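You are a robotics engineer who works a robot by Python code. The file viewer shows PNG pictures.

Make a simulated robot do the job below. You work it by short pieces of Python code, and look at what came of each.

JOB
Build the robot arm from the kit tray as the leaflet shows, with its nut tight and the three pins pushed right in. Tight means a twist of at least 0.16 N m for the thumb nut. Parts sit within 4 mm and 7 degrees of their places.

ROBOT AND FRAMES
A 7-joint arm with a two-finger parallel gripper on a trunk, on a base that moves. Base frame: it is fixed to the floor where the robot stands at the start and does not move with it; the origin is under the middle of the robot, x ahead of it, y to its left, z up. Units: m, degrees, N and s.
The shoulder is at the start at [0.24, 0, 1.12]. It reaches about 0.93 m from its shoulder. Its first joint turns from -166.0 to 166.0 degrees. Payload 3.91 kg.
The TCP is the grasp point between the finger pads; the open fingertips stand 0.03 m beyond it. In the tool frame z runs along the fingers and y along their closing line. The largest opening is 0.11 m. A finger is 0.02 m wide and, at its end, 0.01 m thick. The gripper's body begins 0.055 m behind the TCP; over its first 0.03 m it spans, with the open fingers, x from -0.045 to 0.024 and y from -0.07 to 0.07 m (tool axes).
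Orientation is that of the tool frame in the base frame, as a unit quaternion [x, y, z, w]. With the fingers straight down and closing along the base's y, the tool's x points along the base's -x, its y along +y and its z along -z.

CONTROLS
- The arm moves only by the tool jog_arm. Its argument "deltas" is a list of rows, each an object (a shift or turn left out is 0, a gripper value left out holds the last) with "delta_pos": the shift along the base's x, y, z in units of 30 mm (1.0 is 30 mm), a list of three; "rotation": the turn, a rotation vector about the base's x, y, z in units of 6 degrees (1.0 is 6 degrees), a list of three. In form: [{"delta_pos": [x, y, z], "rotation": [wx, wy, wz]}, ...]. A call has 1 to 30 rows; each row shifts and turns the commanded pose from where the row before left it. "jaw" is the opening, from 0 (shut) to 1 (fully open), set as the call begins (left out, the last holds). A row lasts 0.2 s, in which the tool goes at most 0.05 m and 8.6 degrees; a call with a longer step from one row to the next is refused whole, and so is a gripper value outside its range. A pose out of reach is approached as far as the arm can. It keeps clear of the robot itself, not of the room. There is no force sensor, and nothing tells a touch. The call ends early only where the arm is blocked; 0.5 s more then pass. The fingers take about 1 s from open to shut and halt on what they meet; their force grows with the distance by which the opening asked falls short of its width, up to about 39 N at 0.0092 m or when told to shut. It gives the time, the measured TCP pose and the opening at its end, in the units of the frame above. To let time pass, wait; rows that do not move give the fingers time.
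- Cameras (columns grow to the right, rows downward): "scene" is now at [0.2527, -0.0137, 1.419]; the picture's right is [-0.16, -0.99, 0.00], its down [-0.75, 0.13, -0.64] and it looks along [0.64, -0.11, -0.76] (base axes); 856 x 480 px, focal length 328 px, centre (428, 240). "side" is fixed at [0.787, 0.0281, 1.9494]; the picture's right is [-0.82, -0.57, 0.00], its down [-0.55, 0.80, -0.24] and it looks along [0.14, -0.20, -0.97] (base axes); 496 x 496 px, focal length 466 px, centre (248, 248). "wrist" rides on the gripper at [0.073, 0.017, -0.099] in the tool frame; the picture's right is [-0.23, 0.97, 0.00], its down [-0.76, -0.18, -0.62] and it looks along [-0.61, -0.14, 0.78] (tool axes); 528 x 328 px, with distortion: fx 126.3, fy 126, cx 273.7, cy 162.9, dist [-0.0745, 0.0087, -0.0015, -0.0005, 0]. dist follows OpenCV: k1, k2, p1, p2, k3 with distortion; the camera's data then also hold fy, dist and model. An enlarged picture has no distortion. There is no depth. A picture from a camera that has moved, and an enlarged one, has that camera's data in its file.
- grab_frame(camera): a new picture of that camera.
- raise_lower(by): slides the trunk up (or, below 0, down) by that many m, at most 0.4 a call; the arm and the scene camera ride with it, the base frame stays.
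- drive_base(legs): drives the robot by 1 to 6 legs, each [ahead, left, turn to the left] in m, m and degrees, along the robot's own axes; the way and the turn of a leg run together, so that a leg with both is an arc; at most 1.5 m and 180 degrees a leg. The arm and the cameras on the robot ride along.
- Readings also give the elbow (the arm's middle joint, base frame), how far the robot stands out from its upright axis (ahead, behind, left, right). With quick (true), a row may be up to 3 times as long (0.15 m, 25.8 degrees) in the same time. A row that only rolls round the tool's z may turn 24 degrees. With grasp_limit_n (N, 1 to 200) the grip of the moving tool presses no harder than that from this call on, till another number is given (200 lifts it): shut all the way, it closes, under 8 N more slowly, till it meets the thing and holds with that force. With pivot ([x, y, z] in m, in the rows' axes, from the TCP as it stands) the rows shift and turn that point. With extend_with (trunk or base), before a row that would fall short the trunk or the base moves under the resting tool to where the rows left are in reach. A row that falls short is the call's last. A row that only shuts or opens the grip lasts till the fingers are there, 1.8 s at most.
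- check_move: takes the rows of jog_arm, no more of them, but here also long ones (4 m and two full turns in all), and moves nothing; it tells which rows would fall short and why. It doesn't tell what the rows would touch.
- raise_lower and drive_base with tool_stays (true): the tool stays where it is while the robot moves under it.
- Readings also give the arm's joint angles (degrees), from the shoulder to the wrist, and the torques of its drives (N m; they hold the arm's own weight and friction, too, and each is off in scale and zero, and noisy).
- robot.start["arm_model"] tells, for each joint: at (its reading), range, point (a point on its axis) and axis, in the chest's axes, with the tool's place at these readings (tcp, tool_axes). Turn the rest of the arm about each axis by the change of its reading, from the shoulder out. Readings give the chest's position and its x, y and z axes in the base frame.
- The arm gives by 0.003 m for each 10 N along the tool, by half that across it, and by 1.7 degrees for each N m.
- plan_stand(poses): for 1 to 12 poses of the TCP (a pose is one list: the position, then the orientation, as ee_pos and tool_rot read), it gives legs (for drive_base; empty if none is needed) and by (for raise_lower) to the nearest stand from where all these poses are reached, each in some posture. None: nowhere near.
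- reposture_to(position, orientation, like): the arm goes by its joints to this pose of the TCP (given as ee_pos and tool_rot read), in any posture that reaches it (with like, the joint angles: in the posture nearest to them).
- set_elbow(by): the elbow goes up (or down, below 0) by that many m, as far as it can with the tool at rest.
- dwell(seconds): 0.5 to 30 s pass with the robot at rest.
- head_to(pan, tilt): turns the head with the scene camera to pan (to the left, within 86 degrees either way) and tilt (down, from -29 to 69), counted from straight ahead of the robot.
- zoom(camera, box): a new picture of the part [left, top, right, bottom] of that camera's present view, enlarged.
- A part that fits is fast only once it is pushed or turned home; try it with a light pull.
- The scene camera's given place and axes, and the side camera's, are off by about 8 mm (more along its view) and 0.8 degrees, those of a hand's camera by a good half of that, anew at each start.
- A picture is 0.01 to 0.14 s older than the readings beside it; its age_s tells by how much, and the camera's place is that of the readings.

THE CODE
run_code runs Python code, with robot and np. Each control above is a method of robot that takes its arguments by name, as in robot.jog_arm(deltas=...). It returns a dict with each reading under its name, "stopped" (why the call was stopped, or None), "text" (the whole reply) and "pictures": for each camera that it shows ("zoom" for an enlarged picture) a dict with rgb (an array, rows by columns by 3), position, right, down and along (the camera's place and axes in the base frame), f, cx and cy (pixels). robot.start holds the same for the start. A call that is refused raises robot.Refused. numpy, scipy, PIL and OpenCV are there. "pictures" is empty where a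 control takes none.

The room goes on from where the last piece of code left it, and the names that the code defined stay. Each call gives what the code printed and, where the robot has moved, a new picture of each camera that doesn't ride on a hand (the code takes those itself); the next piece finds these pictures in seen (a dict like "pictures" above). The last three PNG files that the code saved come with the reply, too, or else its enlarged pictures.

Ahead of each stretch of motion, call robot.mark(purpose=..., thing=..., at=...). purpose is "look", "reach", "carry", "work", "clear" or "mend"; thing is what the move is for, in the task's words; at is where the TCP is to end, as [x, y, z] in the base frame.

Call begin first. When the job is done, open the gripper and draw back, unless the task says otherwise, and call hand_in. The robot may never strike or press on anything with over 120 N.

Request:
begin()

```text
The code runs in /workdir/runs/start0.
clock: 0.0
ee_pos: [0.4957, 0.1668, 1.1292]
tool_rot: [0.0, 1.0, 0.0, 0.0]
width: 0.1099
joint angles: [-99.2, 100.2, 55.9, 129.1, 59.2, 108.4, 141.9]
joint torques: [0.75, 14.01, -7.81, -3.09, -0.1, -0.1, -0.06]
elbow: [0.2114, 0.3517, 1.204]
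trunk travel left (down, up): [-0.635, 0.048]
robot x, y, heading: [0.0007, -0.0039, -0.1]
stands out: [0.546, 0.34, 0.425, 0.34]
chest position: [0.1399, -0.001, 1.1197]
chest axes: [[1.0, 0.0, 0.0], [0.0, 1.0, 0.0], [0.0, 0.0, 1.0]]
head pan, tilt: [-9.4, 49.9]
at 0 s; pictures: scene, side
```

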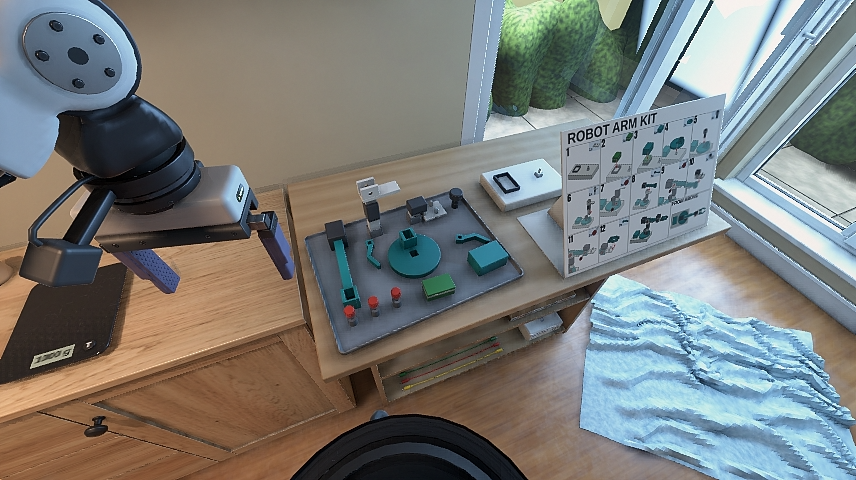

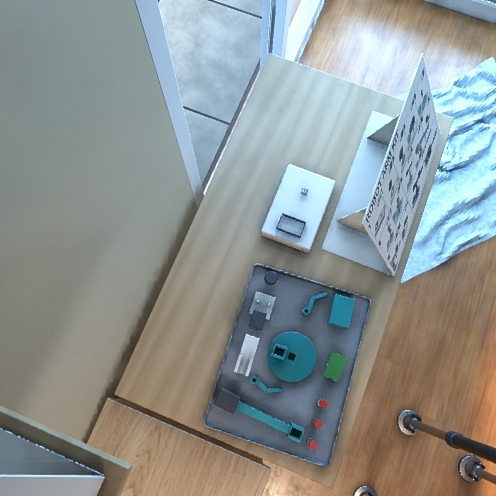

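```python
from PIL import Image
import os
def save(p,name):
    Image.fromarray(np.asarray(p['rgb']).astype(np.uint8)).save(name)
print(robot.start.keys())
print(robot.start['arm_model'])
r=robot.zoom(camera='scene',box=[550,85,735,285]); p=r['pictures']['zoom']; print(p['rgb'].shape, {k:v for k,v in p.items() if k!='rgb'}); save(p,'leaf.png')
r=robot.zoom(camera='scene',box=[295,160,535,360]); p=r['pictures']['zoom']; print(p['rgb'].shape); save(p,'tray.png')
print(r['text'])
```

```text
dict_keys(['stopped', 'text', 'clock', 'ee_pos', 'tool_rot', 'width', 'joint angles', 'joint torques', 'elbow', 'trunk travel left (down, up)', 'robot x, y, heading', 'stands out', 'chest position', 'chest axes', 'head pan, tilt', 'pictures', 'arm_model'])
{'at': [-99.24, 100.24, 55.95, 129.09, 59.21, 108.4, 141.89], 'range': [[-164.0, 164.0], [-66.0, 124.0], [-147.0, 147.0], [2.0, 147.0], [-164.0, 164.0], [-115.0, 115.0], [-172.0, 172.0]], 'point': [[0.1, 0.0, 0.1], [0.1, 0.0, 0.0], [0.0829, 0.1049, 0.0192], [0.0725, 0.3509, 0.0834], [0.1728, 0.3108, 0.1369], [0.3556, 0.1675, 0.2142], [0.3556, 0.1675, 0.1442]], 'axis': [[0.0, 0.0, -1.0], [0.987, 0.1606, 0.0], [-0.158, 0.9713, 0.1777], [0.5291, 0.2352, -0.8153], [0.7467, -0.5855, 0.3156], [0.6171, 0.7869, -0.0003], [-0.0002, -0.0002, -1.0]], 'slides': [False, False, False, False, False, False, False], 'tcp': [0.3555, 0.1675, 0.0092], 'tool_axes': [[-1.0, 0.0, 0.0002], [0.0, 1.0, -0.0002], [-0.0002, -0.0002, -1.0]]}
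(480, 856, 3) {'position': array([ 0.2527, -0.0137,  1.419 ]), 'right': array([-0.1641, -0.9864,  0.    ]), 'down': array([-0.7543,  0.1255, -0.6444]), 'along': array([ 0.6357, -0.1057, -0.7647]), 'f': 788.1, 'cx': -86.8, 'cy': 372.0, 'age_s': 0.02}
(480, 856, 3)
2.40 times; it has an f, cx and cy of its own
at 0 s; pictures: leaf.png, tray.png
```

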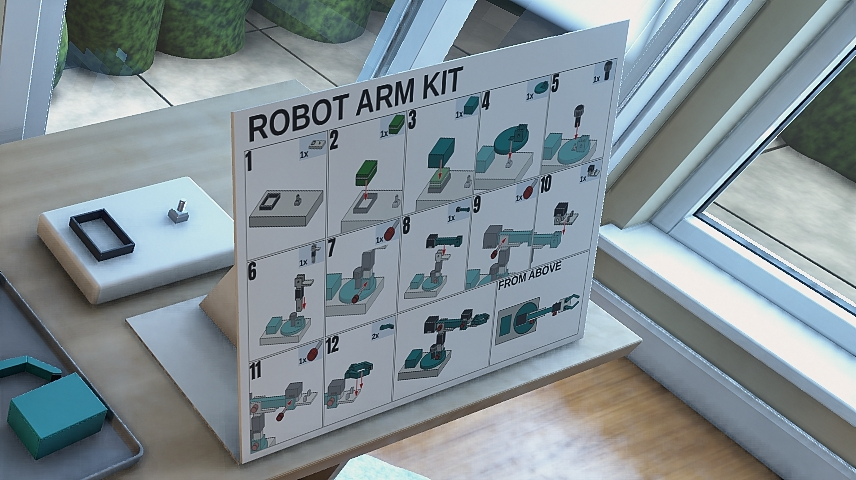

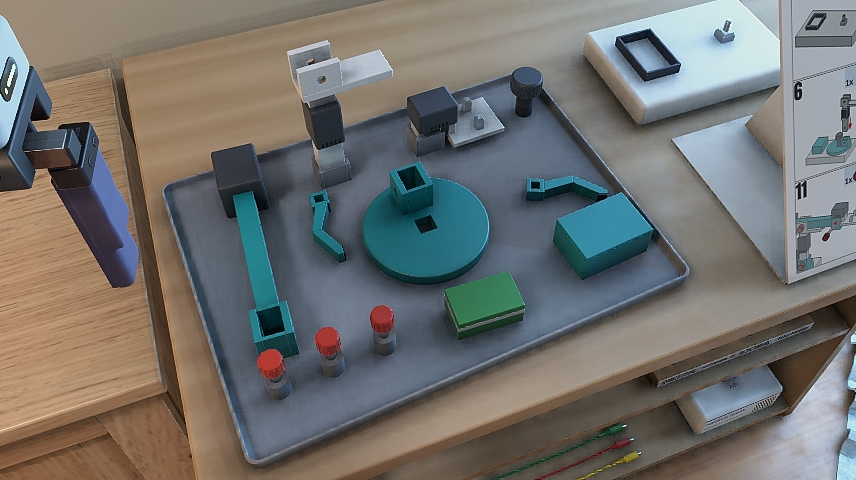

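```python
import cv2
def Z(cam,box,name=None):
    r=robot.zoom(camera=cam,box=box); p=r['pictures']['zoom']
    if name: save(p,name)
    return p
Z('scene',[560,125,660,185],'l1.png')
Z('scene',[635,100,735,165],'l2.png')
Z('scene',[560,175,660,235],'l3.png')
```

```text
at 0 s; pictures: l1.png, l2.png, l3.png
```

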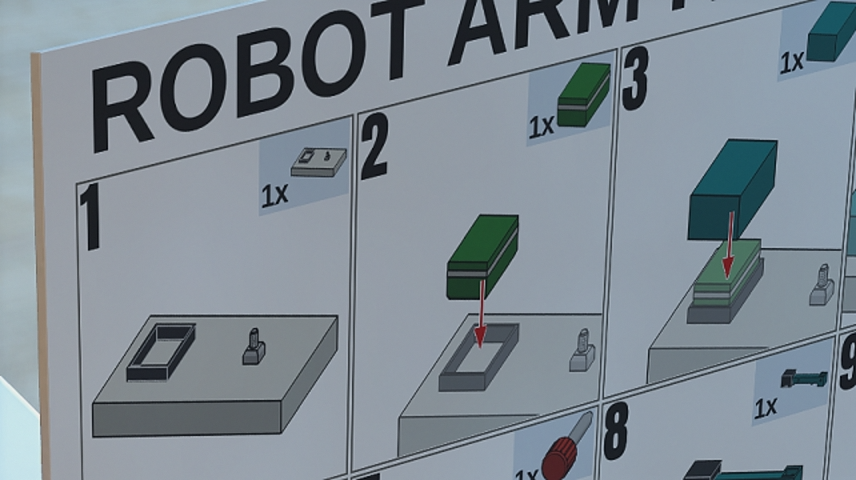

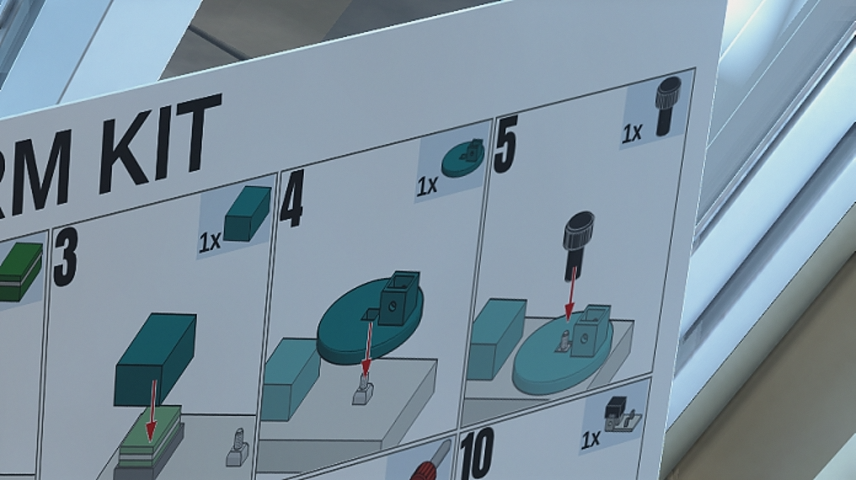

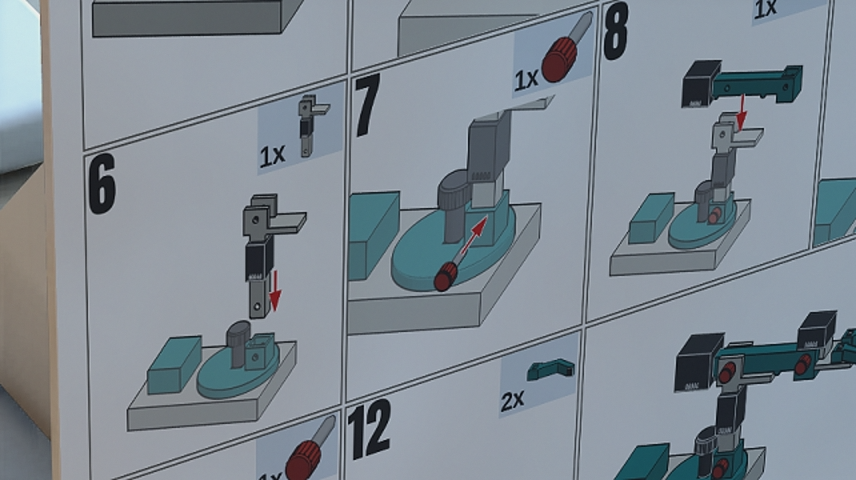

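```python
Z('scene',[635,150,735,210],'l4.png')
Z('scene',[555,222,655,282],'l5.png')
Z('scene',[620,190,720,255],'l6.png')
```

```text
at 0 s; pictures: l4.png, l5.png, l6.png
```

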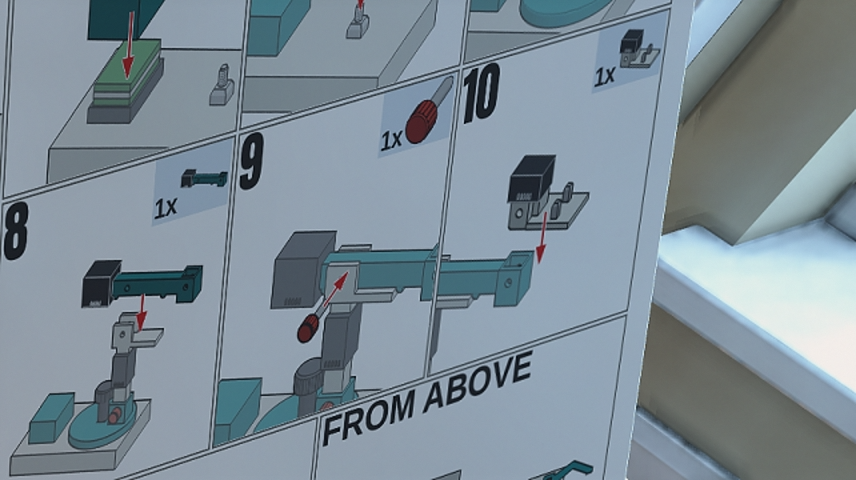

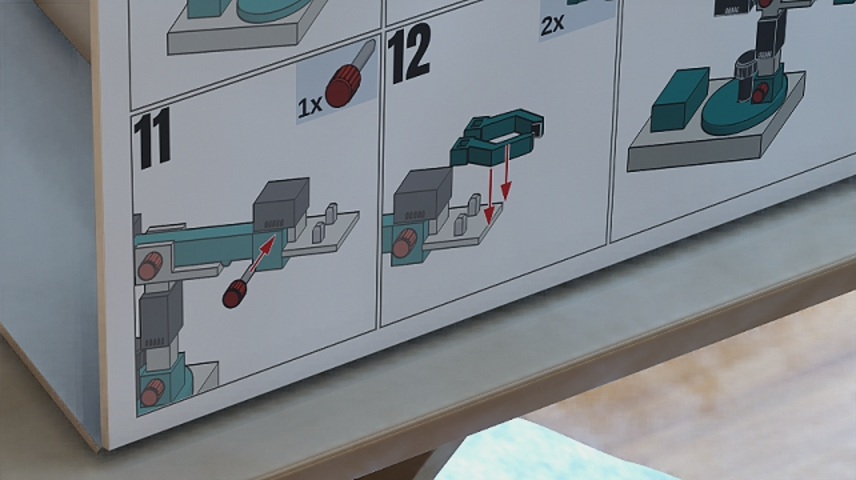

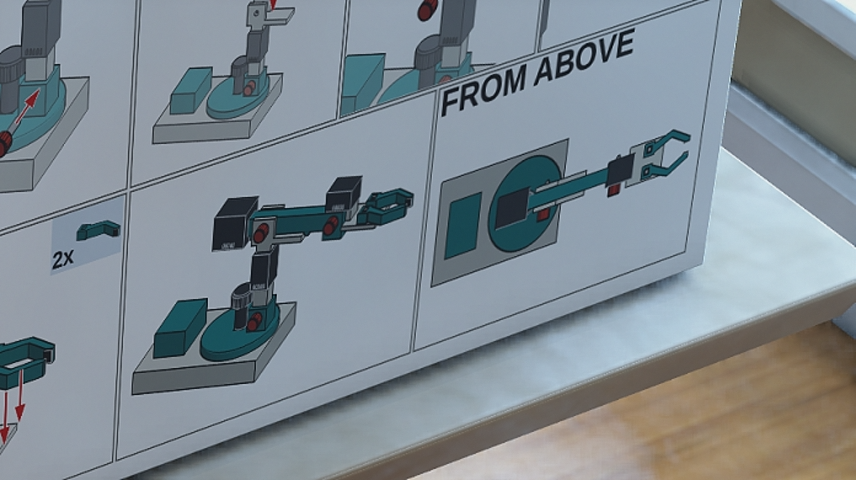

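```python
S={}
S['a']=Z('scene',[330,170,472,250],'s1.png')
S['b']=Z('scene',[305,250,447,330],'s2.png')
S['c']=Z('scene',[400,215,542,305],'s3.png')
```

```text
at 0 s; pictures: s1.png, s2.png, s3.png
```

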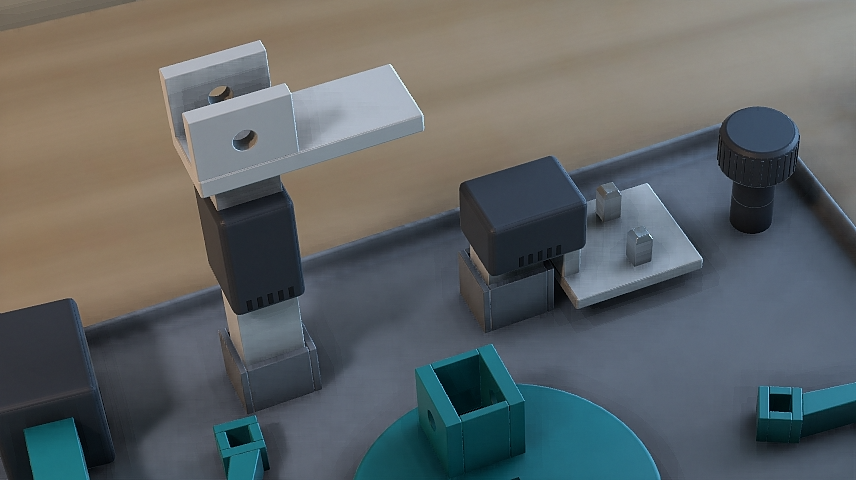

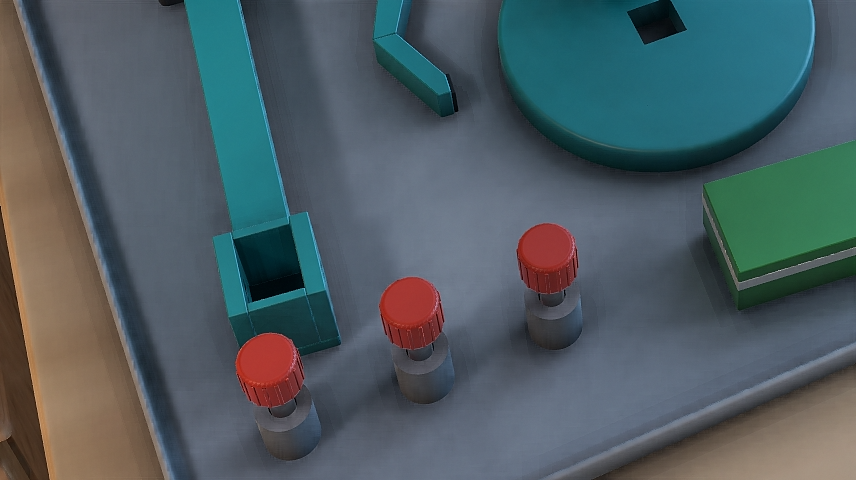

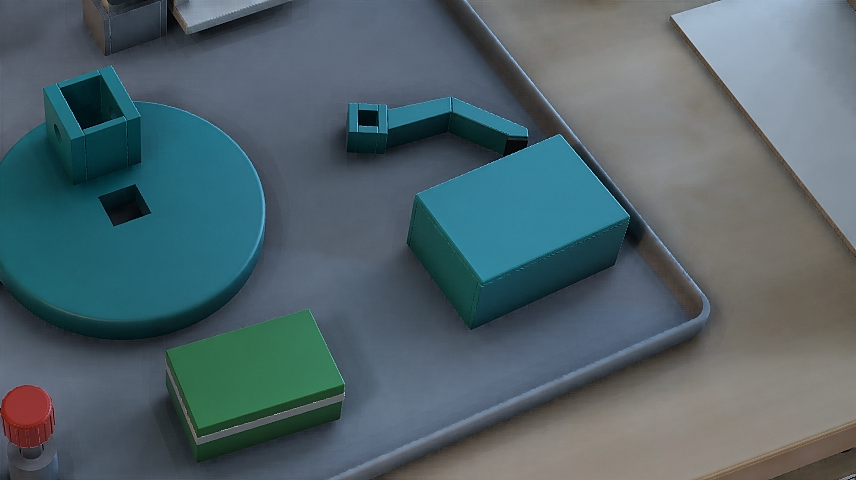

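```python
S['d']=Z('scene',[450,145,592,225],'s4.png')
S['e']=Z('side',[255,160,345,255],'s5.png')
S['f']=Z('side',[195,255,380,475],'s6.png')
print(S['e']['rgb'].shape)
```

```text
(496, 496, 3)
at 0 s; pictures: s4.png, s5.png, s6.png
```

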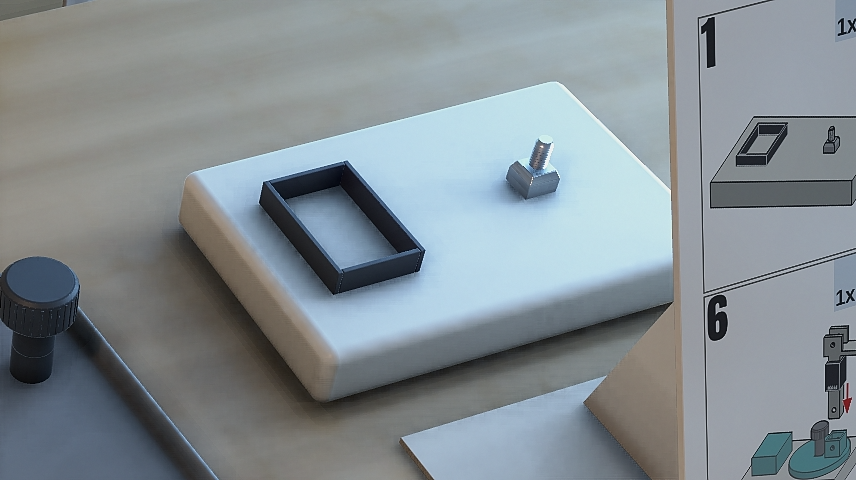

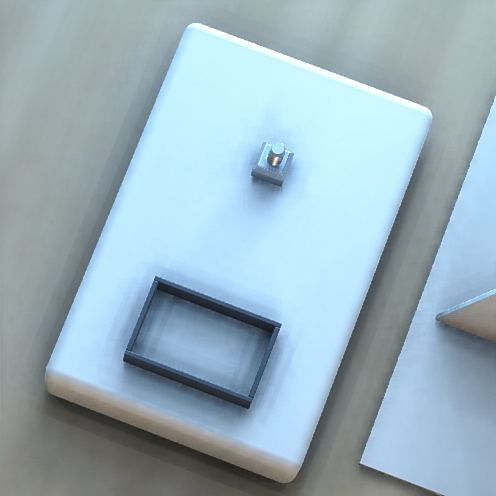

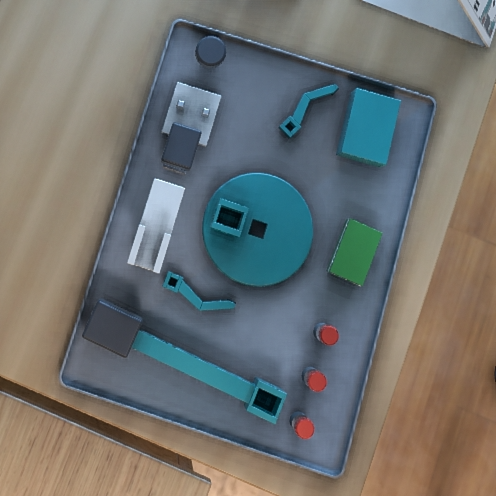

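```python
r=robot.grab_frame(camera='wrist'); p=r['pictures']['wrist']; print({k:v for k,v in p.items() if k!='rgb'}); W0=p
Image.fromarray(p['rgb']).resize((1056,656),Image.LANCZOS).save('w0.png')
Z('scene',[10,140,330,320],'g1.png')
print(r['text'])
print(r.keys())
```

```text
{'position': array([0.4225, 0.1847, 1.2285]), 'right': array([ 2.265e-01,  9.741e-01, -7.000e-04]), 'down': array([ 0.7624, -0.1769,  0.6225]), 'along': array([ 0.6061, -0.1415, -0.7827]), 'f': 126.3, 'cx': 273.7, 'cy': 162.9, 'fy': 126.0, 'dist': array([-0.0745,  0.0087, -0.0015, -0.0005,  0.    ]), 'model': 'radial', 'age_s': 0.026}
taken
dict_keys(['stopped', 'text', 'taken', 'pictures'])
at 0 s; pictures: w0.png, g1.png
```

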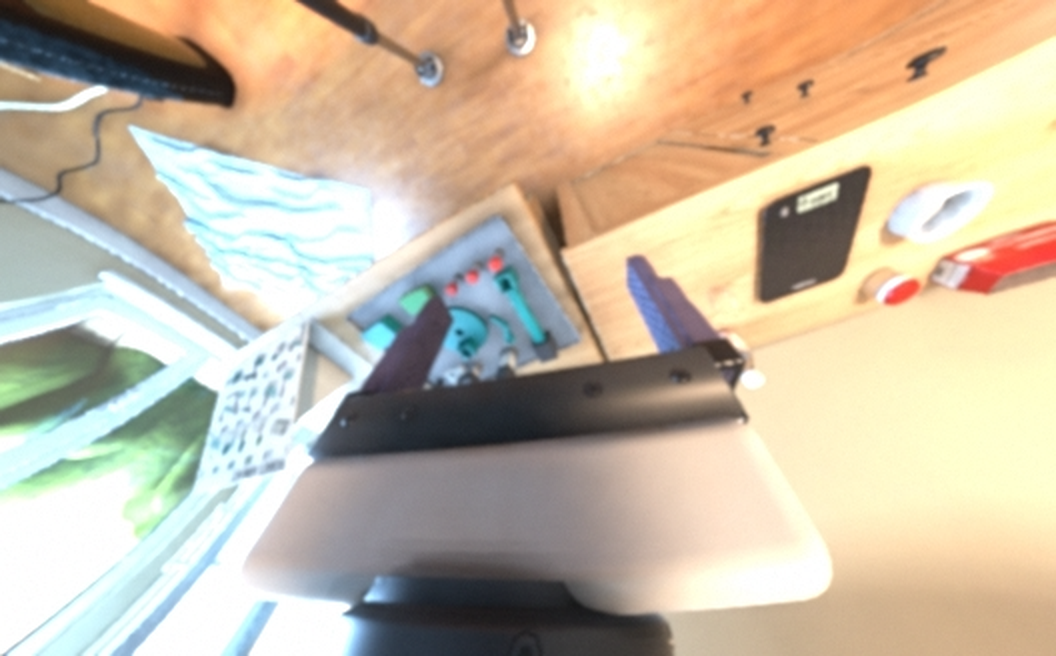

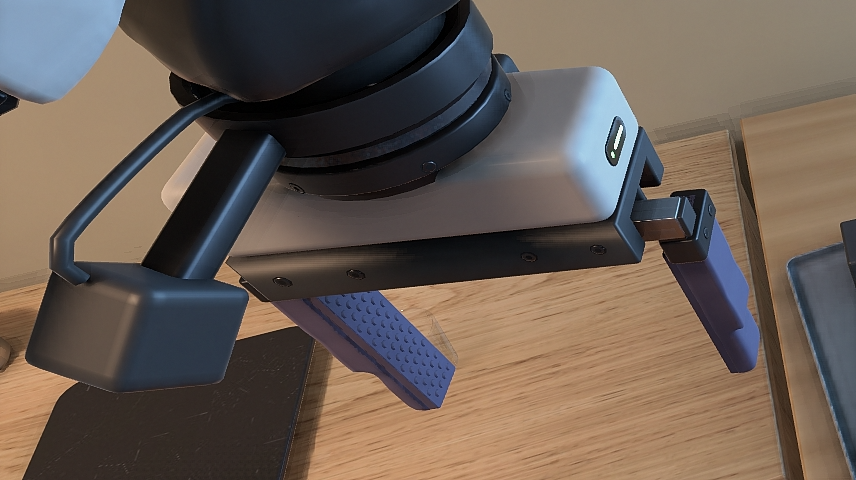

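```python
from scipy.spatial.transform import Rotation as Rot
from scipy.optimize import least_squares
np.set_printoptions(precision=4,suppress=True,linewidth=160)
def ray(p,u,v):
    d=np.asarray(p['right'])*(u-p['cx'])/p['f']+np.asarray(p['down'])*(v-p['cy'])/p['f']+np.asarray(p['along'])
    return np.asarray(p['position'],float),d/np.linalg.norm(d)
def tri(*obs):
    A=np.zeros((3,3));b=np.zeros(3);R=[]
    for p,u,v in obs:
        o,d=ray(p,u,v);M=np.eye(3)-np.outer(d,d);A+=M;b+=M@o;R.append((o,M))
    x=np.linalg.solve(A,b)
    return x,[round(float(np.linalg.norm(M@(x-o))),4) for o,M in R]
def onz(p,u,v,z):
    o,d=ray(p,u,v);return o+d*(z-o[2])/d[2]
def proj(p,X):
    X=np.atleast_2d(X)-p['position']
    z=X@p['along'];return np.c_[p['cx']+p['f']*(X@p['right'])/z,p['cy']+p['f']*(X@p['down'])/z]
print('stud top',tri((S['d'],545,139),(S['e'],278,149)))
print('bay FL',tri((S['d'],338,271),(S['e'],251,398)))
print('bay FR',tri((S['d'],425,250),(S['e'],282,323)))
print('bay BR',tri((S['d'],347,160),(S['e'],157,277)))
print('bay BL',tri((S['d'],264,181),(S['e'],125,351)))
print('nut',tri((S['a'],760,130),(S['f'],210,50)))
print('pin1',tri((S['b'],267,355),(S['f'],305,428)))
print('pin2',tri((S['b'],410,298),(S['f'],317,381)))
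print('pin3',tri((S['b'],547,244),(S['f'],329,335)))
print('bat',tri((S['c'],166,351),(S['f'],330,274)),tri((S['c'],309,309),(S['f'],351,219)),tri((S['c'],345,382),(S['f'],383,233)),tri((S['c'],197,430),(S['f'],361,286)))
print('post',tri((S['a'],391,64),(S['f'],155,179)),tri((S['a'],424,114),(S['f'],185,187)))
```

```text
stud top (array([ 0.9012, -0.4083,  0.8747]), [0.0144, 0.0144])
bay FL (array([ 0.8477, -0.3012,  0.8605]), [0.0122, 0.0122])
bay FR (array([ 0.855 , -0.3411,  0.8601]), [0.0133, 0.0133])
bay BR (array([ 0.9157, -0.326 ,  0.8629]), [0.0133, 0.0133])
bay BL (array([ 0.9086, -0.2867,  0.8621]), [0.0124, 0.0124])
nut (array([ 0.8521, -0.1736,  0.8704]), [0.0111, 0.0111])
pin1 (array([0.5725, 0.0879, 0.8605]), [0.0039, 0.0039])
pin2 (array([0.5858, 0.0437, 0.8602]), [0.0053, 0.0053])
pin3 (array([ 0.5987, -0.0005,  0.8601]), [0.0066, 0.0066])
bat (array([ 0.6255, -0.0538,  0.8408]), [0.009, 0.009]) (array([ 0.6362, -0.1126,  0.8404]), [0.0093, 0.0093]) (array([ 0.6013, -0.1195,  0.8394]), [0.0093, 0.0093]) (array([ 0.5922, -0.0613,  0.8348]), [0.0082, 0.0082])
post (array([ 0.8227, -0.0259,  0.95  ]), [0.0086, 0.0086]) (array([ 0.7954, -0.0354,  0.9482]), [0.0081, 0.0081])
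at 0 s; pictures: none, as the robot has not moved
```

```python
P0=robot.start['pictures']; sc0=P0['scene']; sd0=P0['side']
for n,(u,v) in dict(FL=(324,379),FR=(731,226),BL=(286,183),BR=(588,119)).items(): print('table',n,onz(sc0,u,v,0.81))
for n,(u,v) in dict(FL=(333,490),FR=(452,119),BL=(113,395),BR=(270,54)).items(): print('table side',n,onz(sd0,u,v,0.81))
print('leaflet TL',tri((sc0,562,132),(sd0,362,224)),'TR',tri((sc0,725,94),(sd0,422,54)),'BL',tri((sc0,565,279),(sd0,392,275)))
for uv in [(408,422),(470,467),(365,495),(402,282),(495,60)]: print('floor',uv,onz(sd0,*uv,0.0))
for uv in [(378,413),(581,427),(592,297),(617,275),(790,479)]: print('floor sc',uv,onz(sc0,*uv,0.0))
Z('side',[330,330,496,496],'z1.png')
Z('wrist',[0,0,330,205],'z2.png')
```

```text
table FL [0.469  0.1388 0.81  ]
table FR [ 0.6793 -0.8572  0.81  ]
table BL [1.034  0.2652 0.81  ]
table BR [ 1.2156 -0.7443  0.81  ]
table side FL [0.474  0.1484 0.81  ]
table side FR [ 0.6947 -0.8106  0.81  ]
table side BL [1.0052 0.2675 0.81  ]
table side BR [ 1.2122 -0.6994  0.81  ]
leaflet TL (array([ 0.7468, -0.3284,  1.0826]), [0.0161, 0.0161]) TR (array([ 0.8343, -0.734 ,  1.077 ]), [0.0183, 0.0183]) BL (array([ 0.605 , -0.3658,  0.802 ]), [0.015, 0.015])
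floor (408, 422) [ 0.1377 -0.1417  0.    ]
floor (470, 467) [-0.1414 -0.1346  0.    ]
floor (365, 495) [0.1418 0.1796 0.    ]
floor (402, 282) [ 0.4374 -0.6138  0.    ]
floor (495, 60) [ 0.6094 -1.7987  0.    ]
floor sc (378, 413) [0.5911 0.1284 0.    ]
floor sc (581, 427) [ 0.4154 -0.6329  0.    ]
floor sc (592, 297) [ 0.9372 -0.947   0.    ]
floor sc (617, 275) [ 1.0374 -1.1375  0.    ]
floor sc (790, 479) [ 0.1444 -1.2809  0.    ]
at 0 s; pictures: z1.png, z2.png
```

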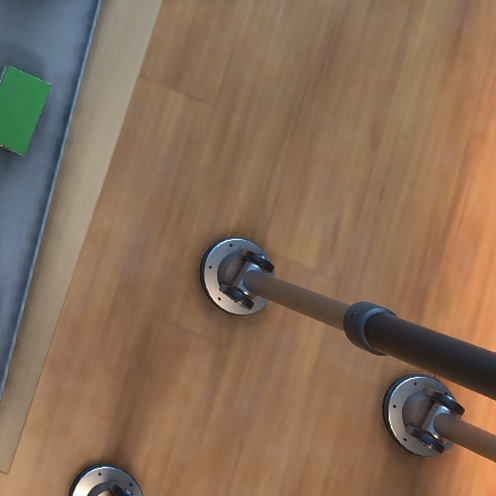

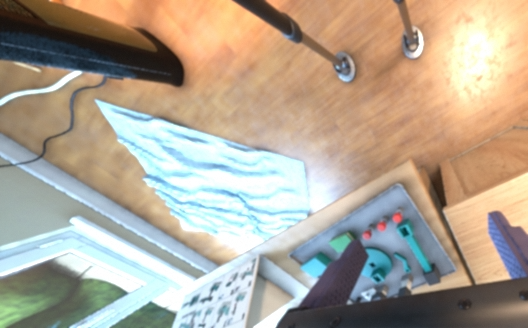

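```python
pz=Z('wrist',[0,0,330,205])
for uv in [(345,68),(412,42),(182,85),(160,40),(100,8),(0,60),(95,100),(303,162),(78,72)]: print(uv,onz(pz,*uv,0.0))
print(robot.start['text'])
```

```text
(345, 68) [ 0.1248 -0.1835  0.    ]
(412, 42) [0.1215 0.1549 0.    ]
(182, 85) [-0.0087 -1.0128  0.    ]
(160, 40) [-0.1416 -0.9504  0.    ]
(100, 8) [-0.2629 -1.0951  0.    ]
(0, 60) [-0.2681 -1.7589  0.    ]
(95, 100) [-0.0692 -1.5175  0.    ]
(303, 162) [ 0.4245 -0.6527  0.    ]
(78, 72) [-0.1579 -1.4565  0.    ]
clock: 0.0
ee_pos: [0.4957, 0.1668, 1.1292]
tool_rot: [0.0, 1.0, 0.0, 0.0]
width: 0.1099
joint angles: [-99.2, 100.2, 55.9, 129.1, 59.2, 108.4, 141.9]
joint torques: [0.75, 14.01, -7.81, -3.09, -0.1, -0.1, -0.06]
elbow: [0.2114, 0.3517, 1.204]
trunk travel left (down, up): [-0.635, 0.048]
robot x, y, heading: [0.0007, -0.0039, -0.1]
stands out: [0.546, 0.34, 0.425, 0.34]
chest position: [0.1399, -0.001, 1.1197]
chest axes: [[1.0, 0.0, 0.0], [0.0, 1.0, 0.0], [0.0, 0.0, 1.0]]
head pan, tilt: [-9.4, 49.9]
at 0 s; pictures: 020_zoom.png
```

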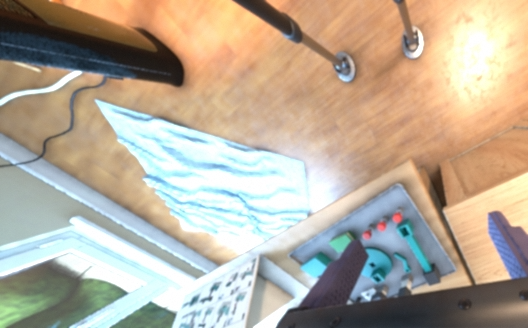

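```python
S['g']=Z('side',[225,262,308,345],'s1.png')
S['h']=Z('side',[295,283,378,366],'s2.png')
S['i']=Z('side',[225,322,308,405],'s3.png')
def up(p,name,k=2):
    im=Image.fromarray(p['rgb']); im.resize((im.width*k,im.height*k),Image.BICUBIC).save(name)
up(S['g'],'s1.png');up(S['h'],'s2.png');up(S['i'],'s3.png')
```

```text
at 0 s; pictures: s1.png, s2.png, s3.png
```

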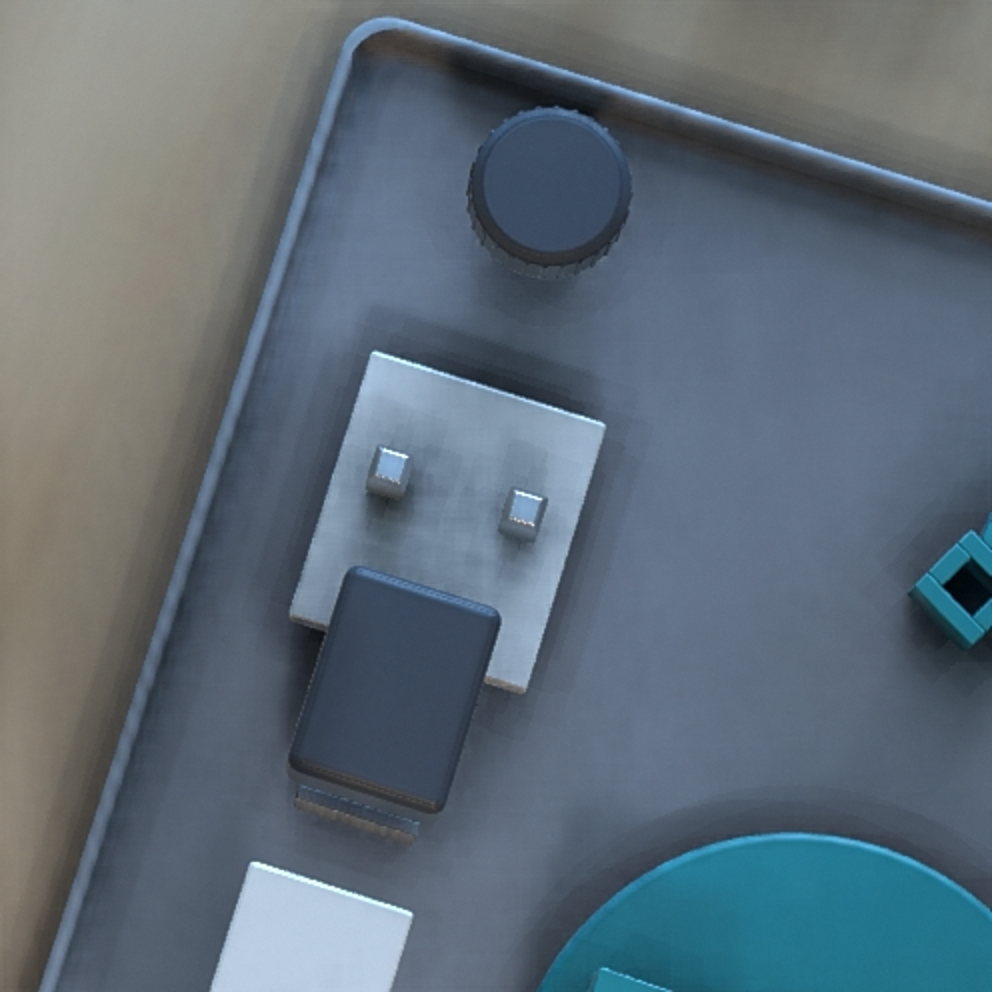

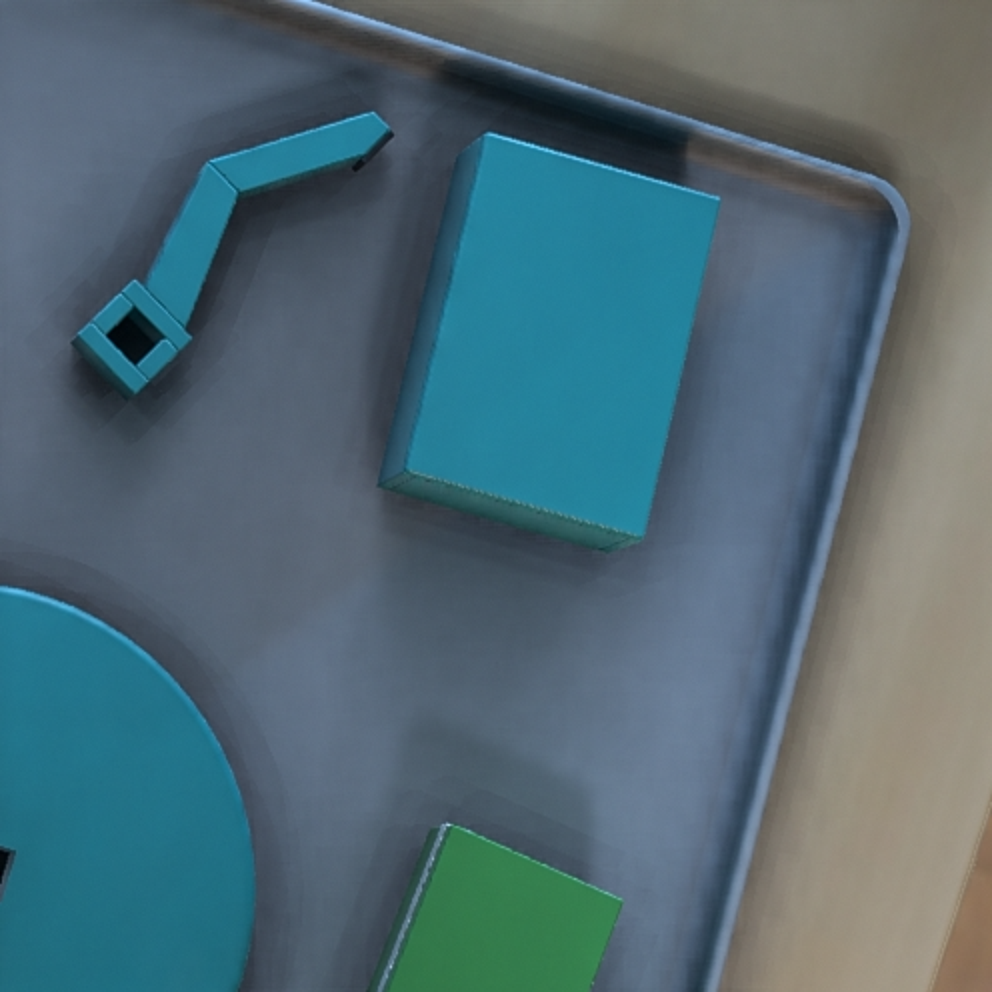

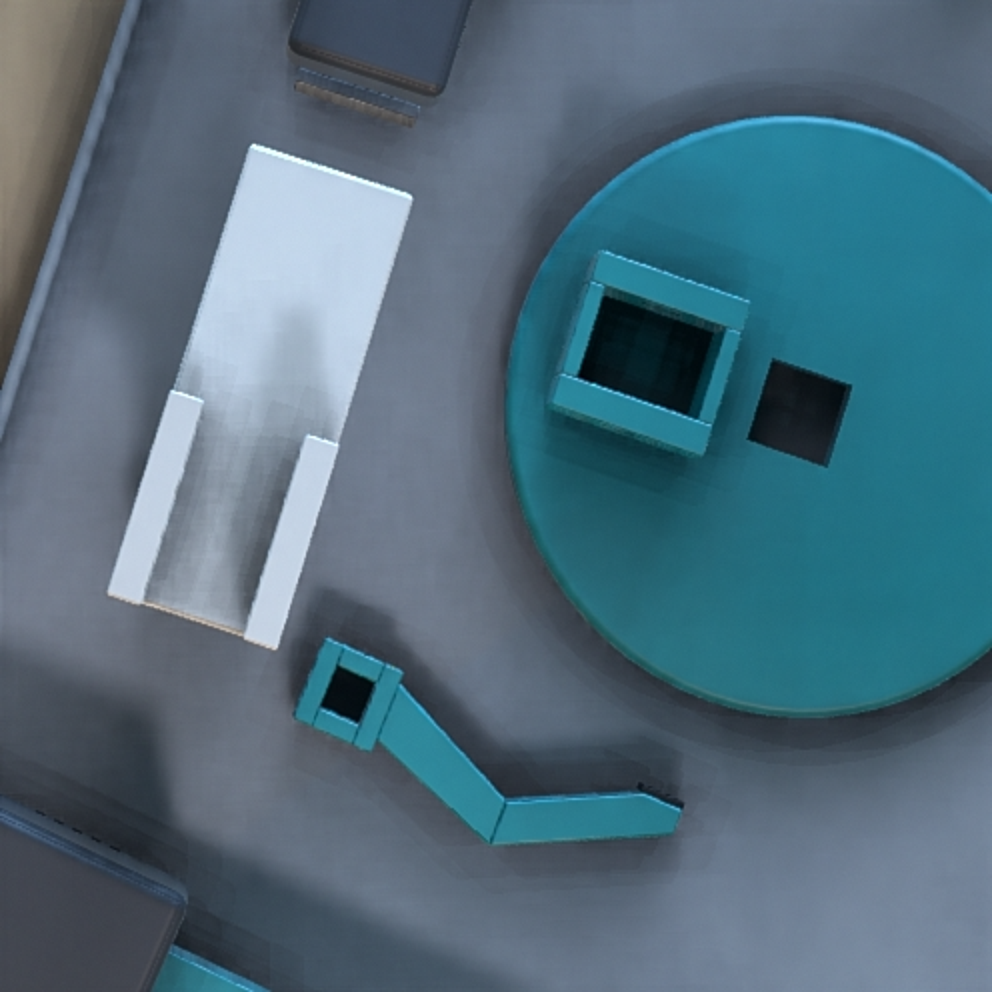

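```python
S['j']=Z('side',[205,375,288,458]);S['k']=Z('side',[268,380,351,463]);S['l']=Z('side',[275,320,358,403])
up(S['j'],'s1.png');up(S['k'],'s2.png');up(S['l'],'s3.png')
```

```text
at 0 s; pictures: s1.png, s2.png, s3.png
```

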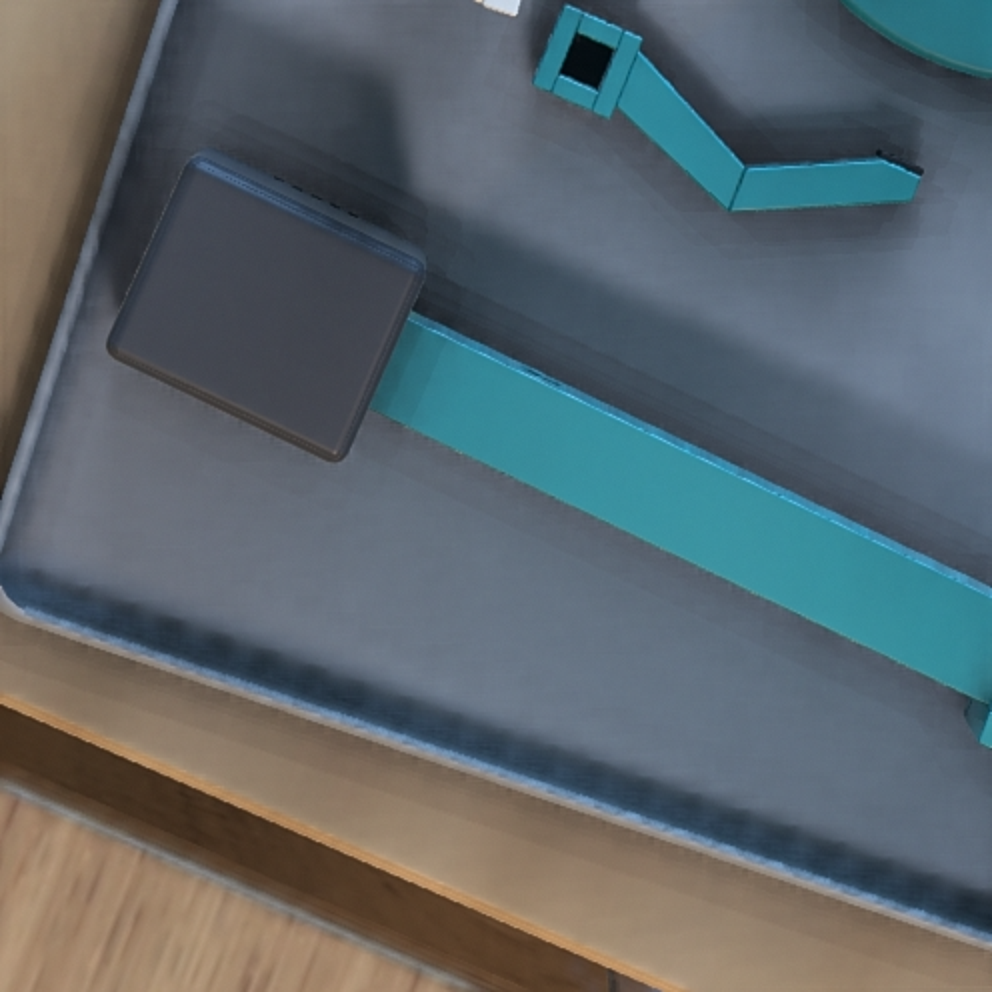

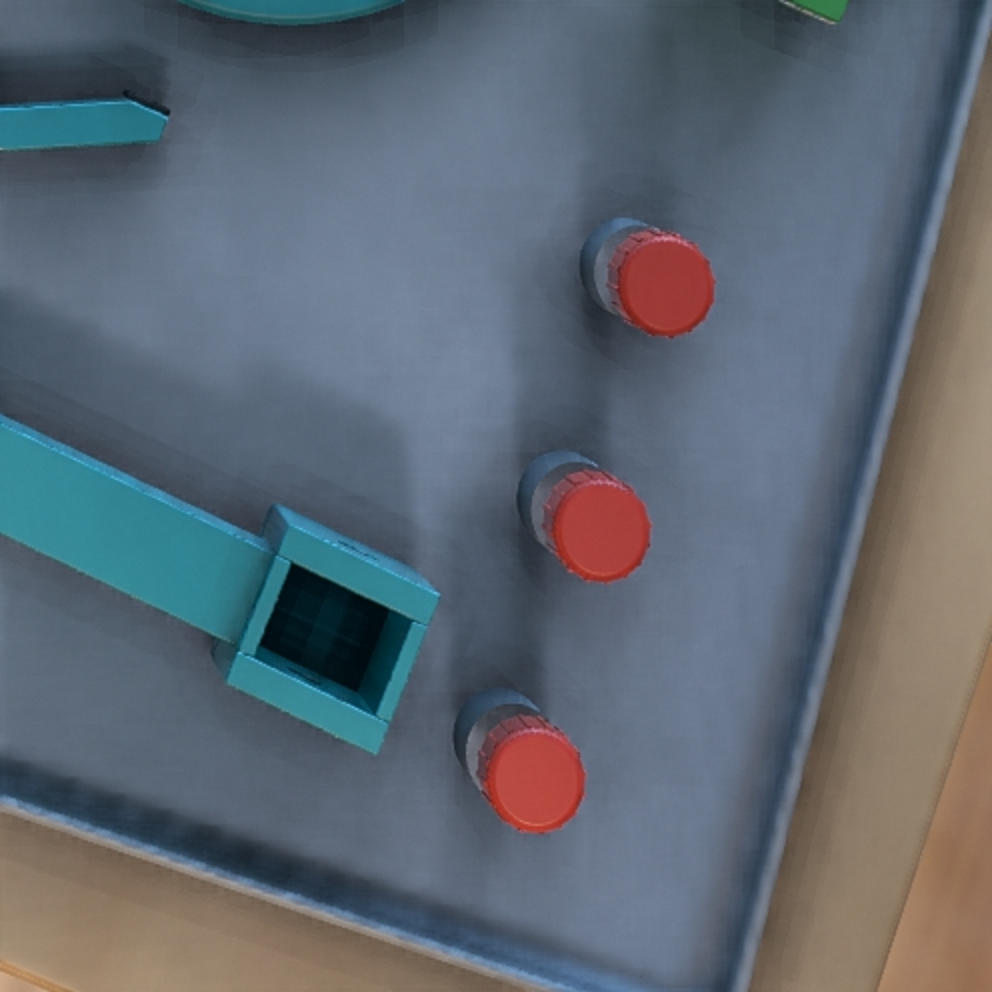

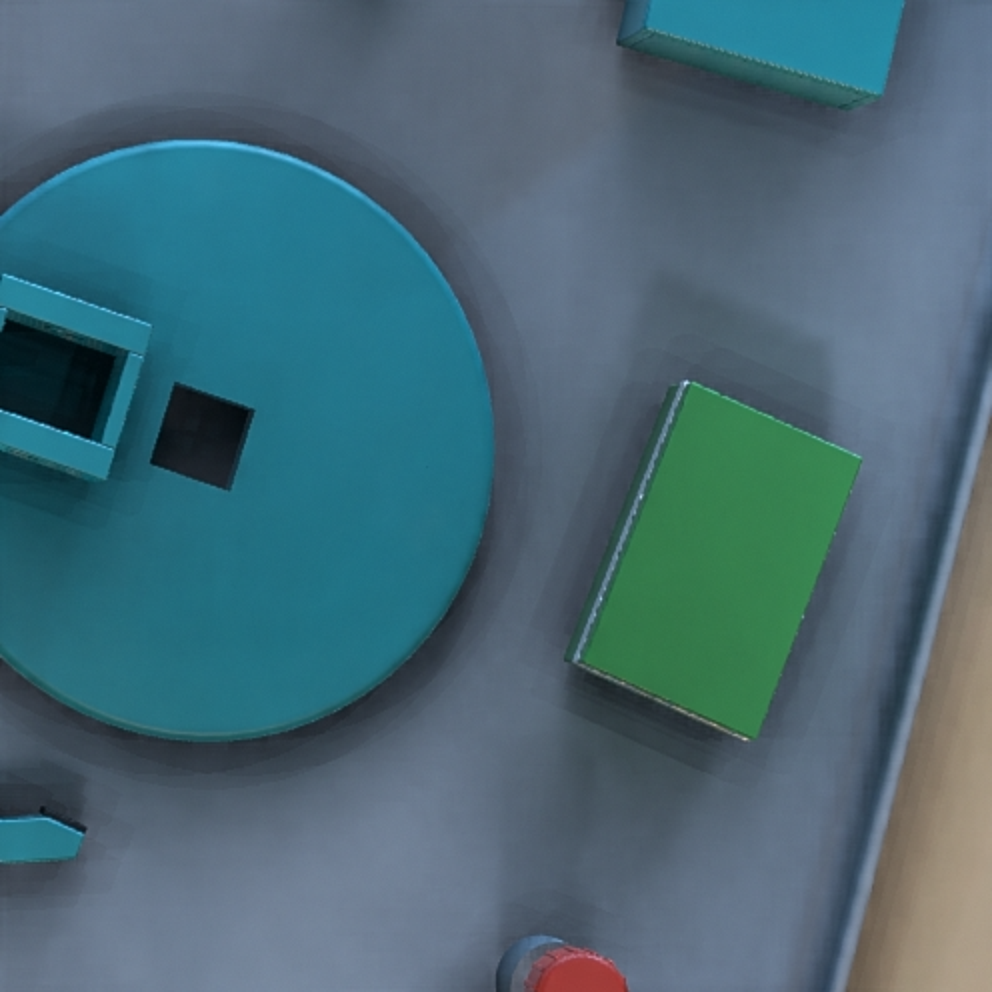

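```python
S['m']=Z('side',[255,160,338,243]);S['n']=Z('side',[255,175,338,258]);S['o']=Z('side',[305,45,465,285])
up(S['m'],'s1.png');up(S['o'],'s2.png')
S['p']=Z('scene',[290,205,432,285],'s3.png')
```

```text
at 0 s; pictures: s1.png, s2.png, s3.png
```

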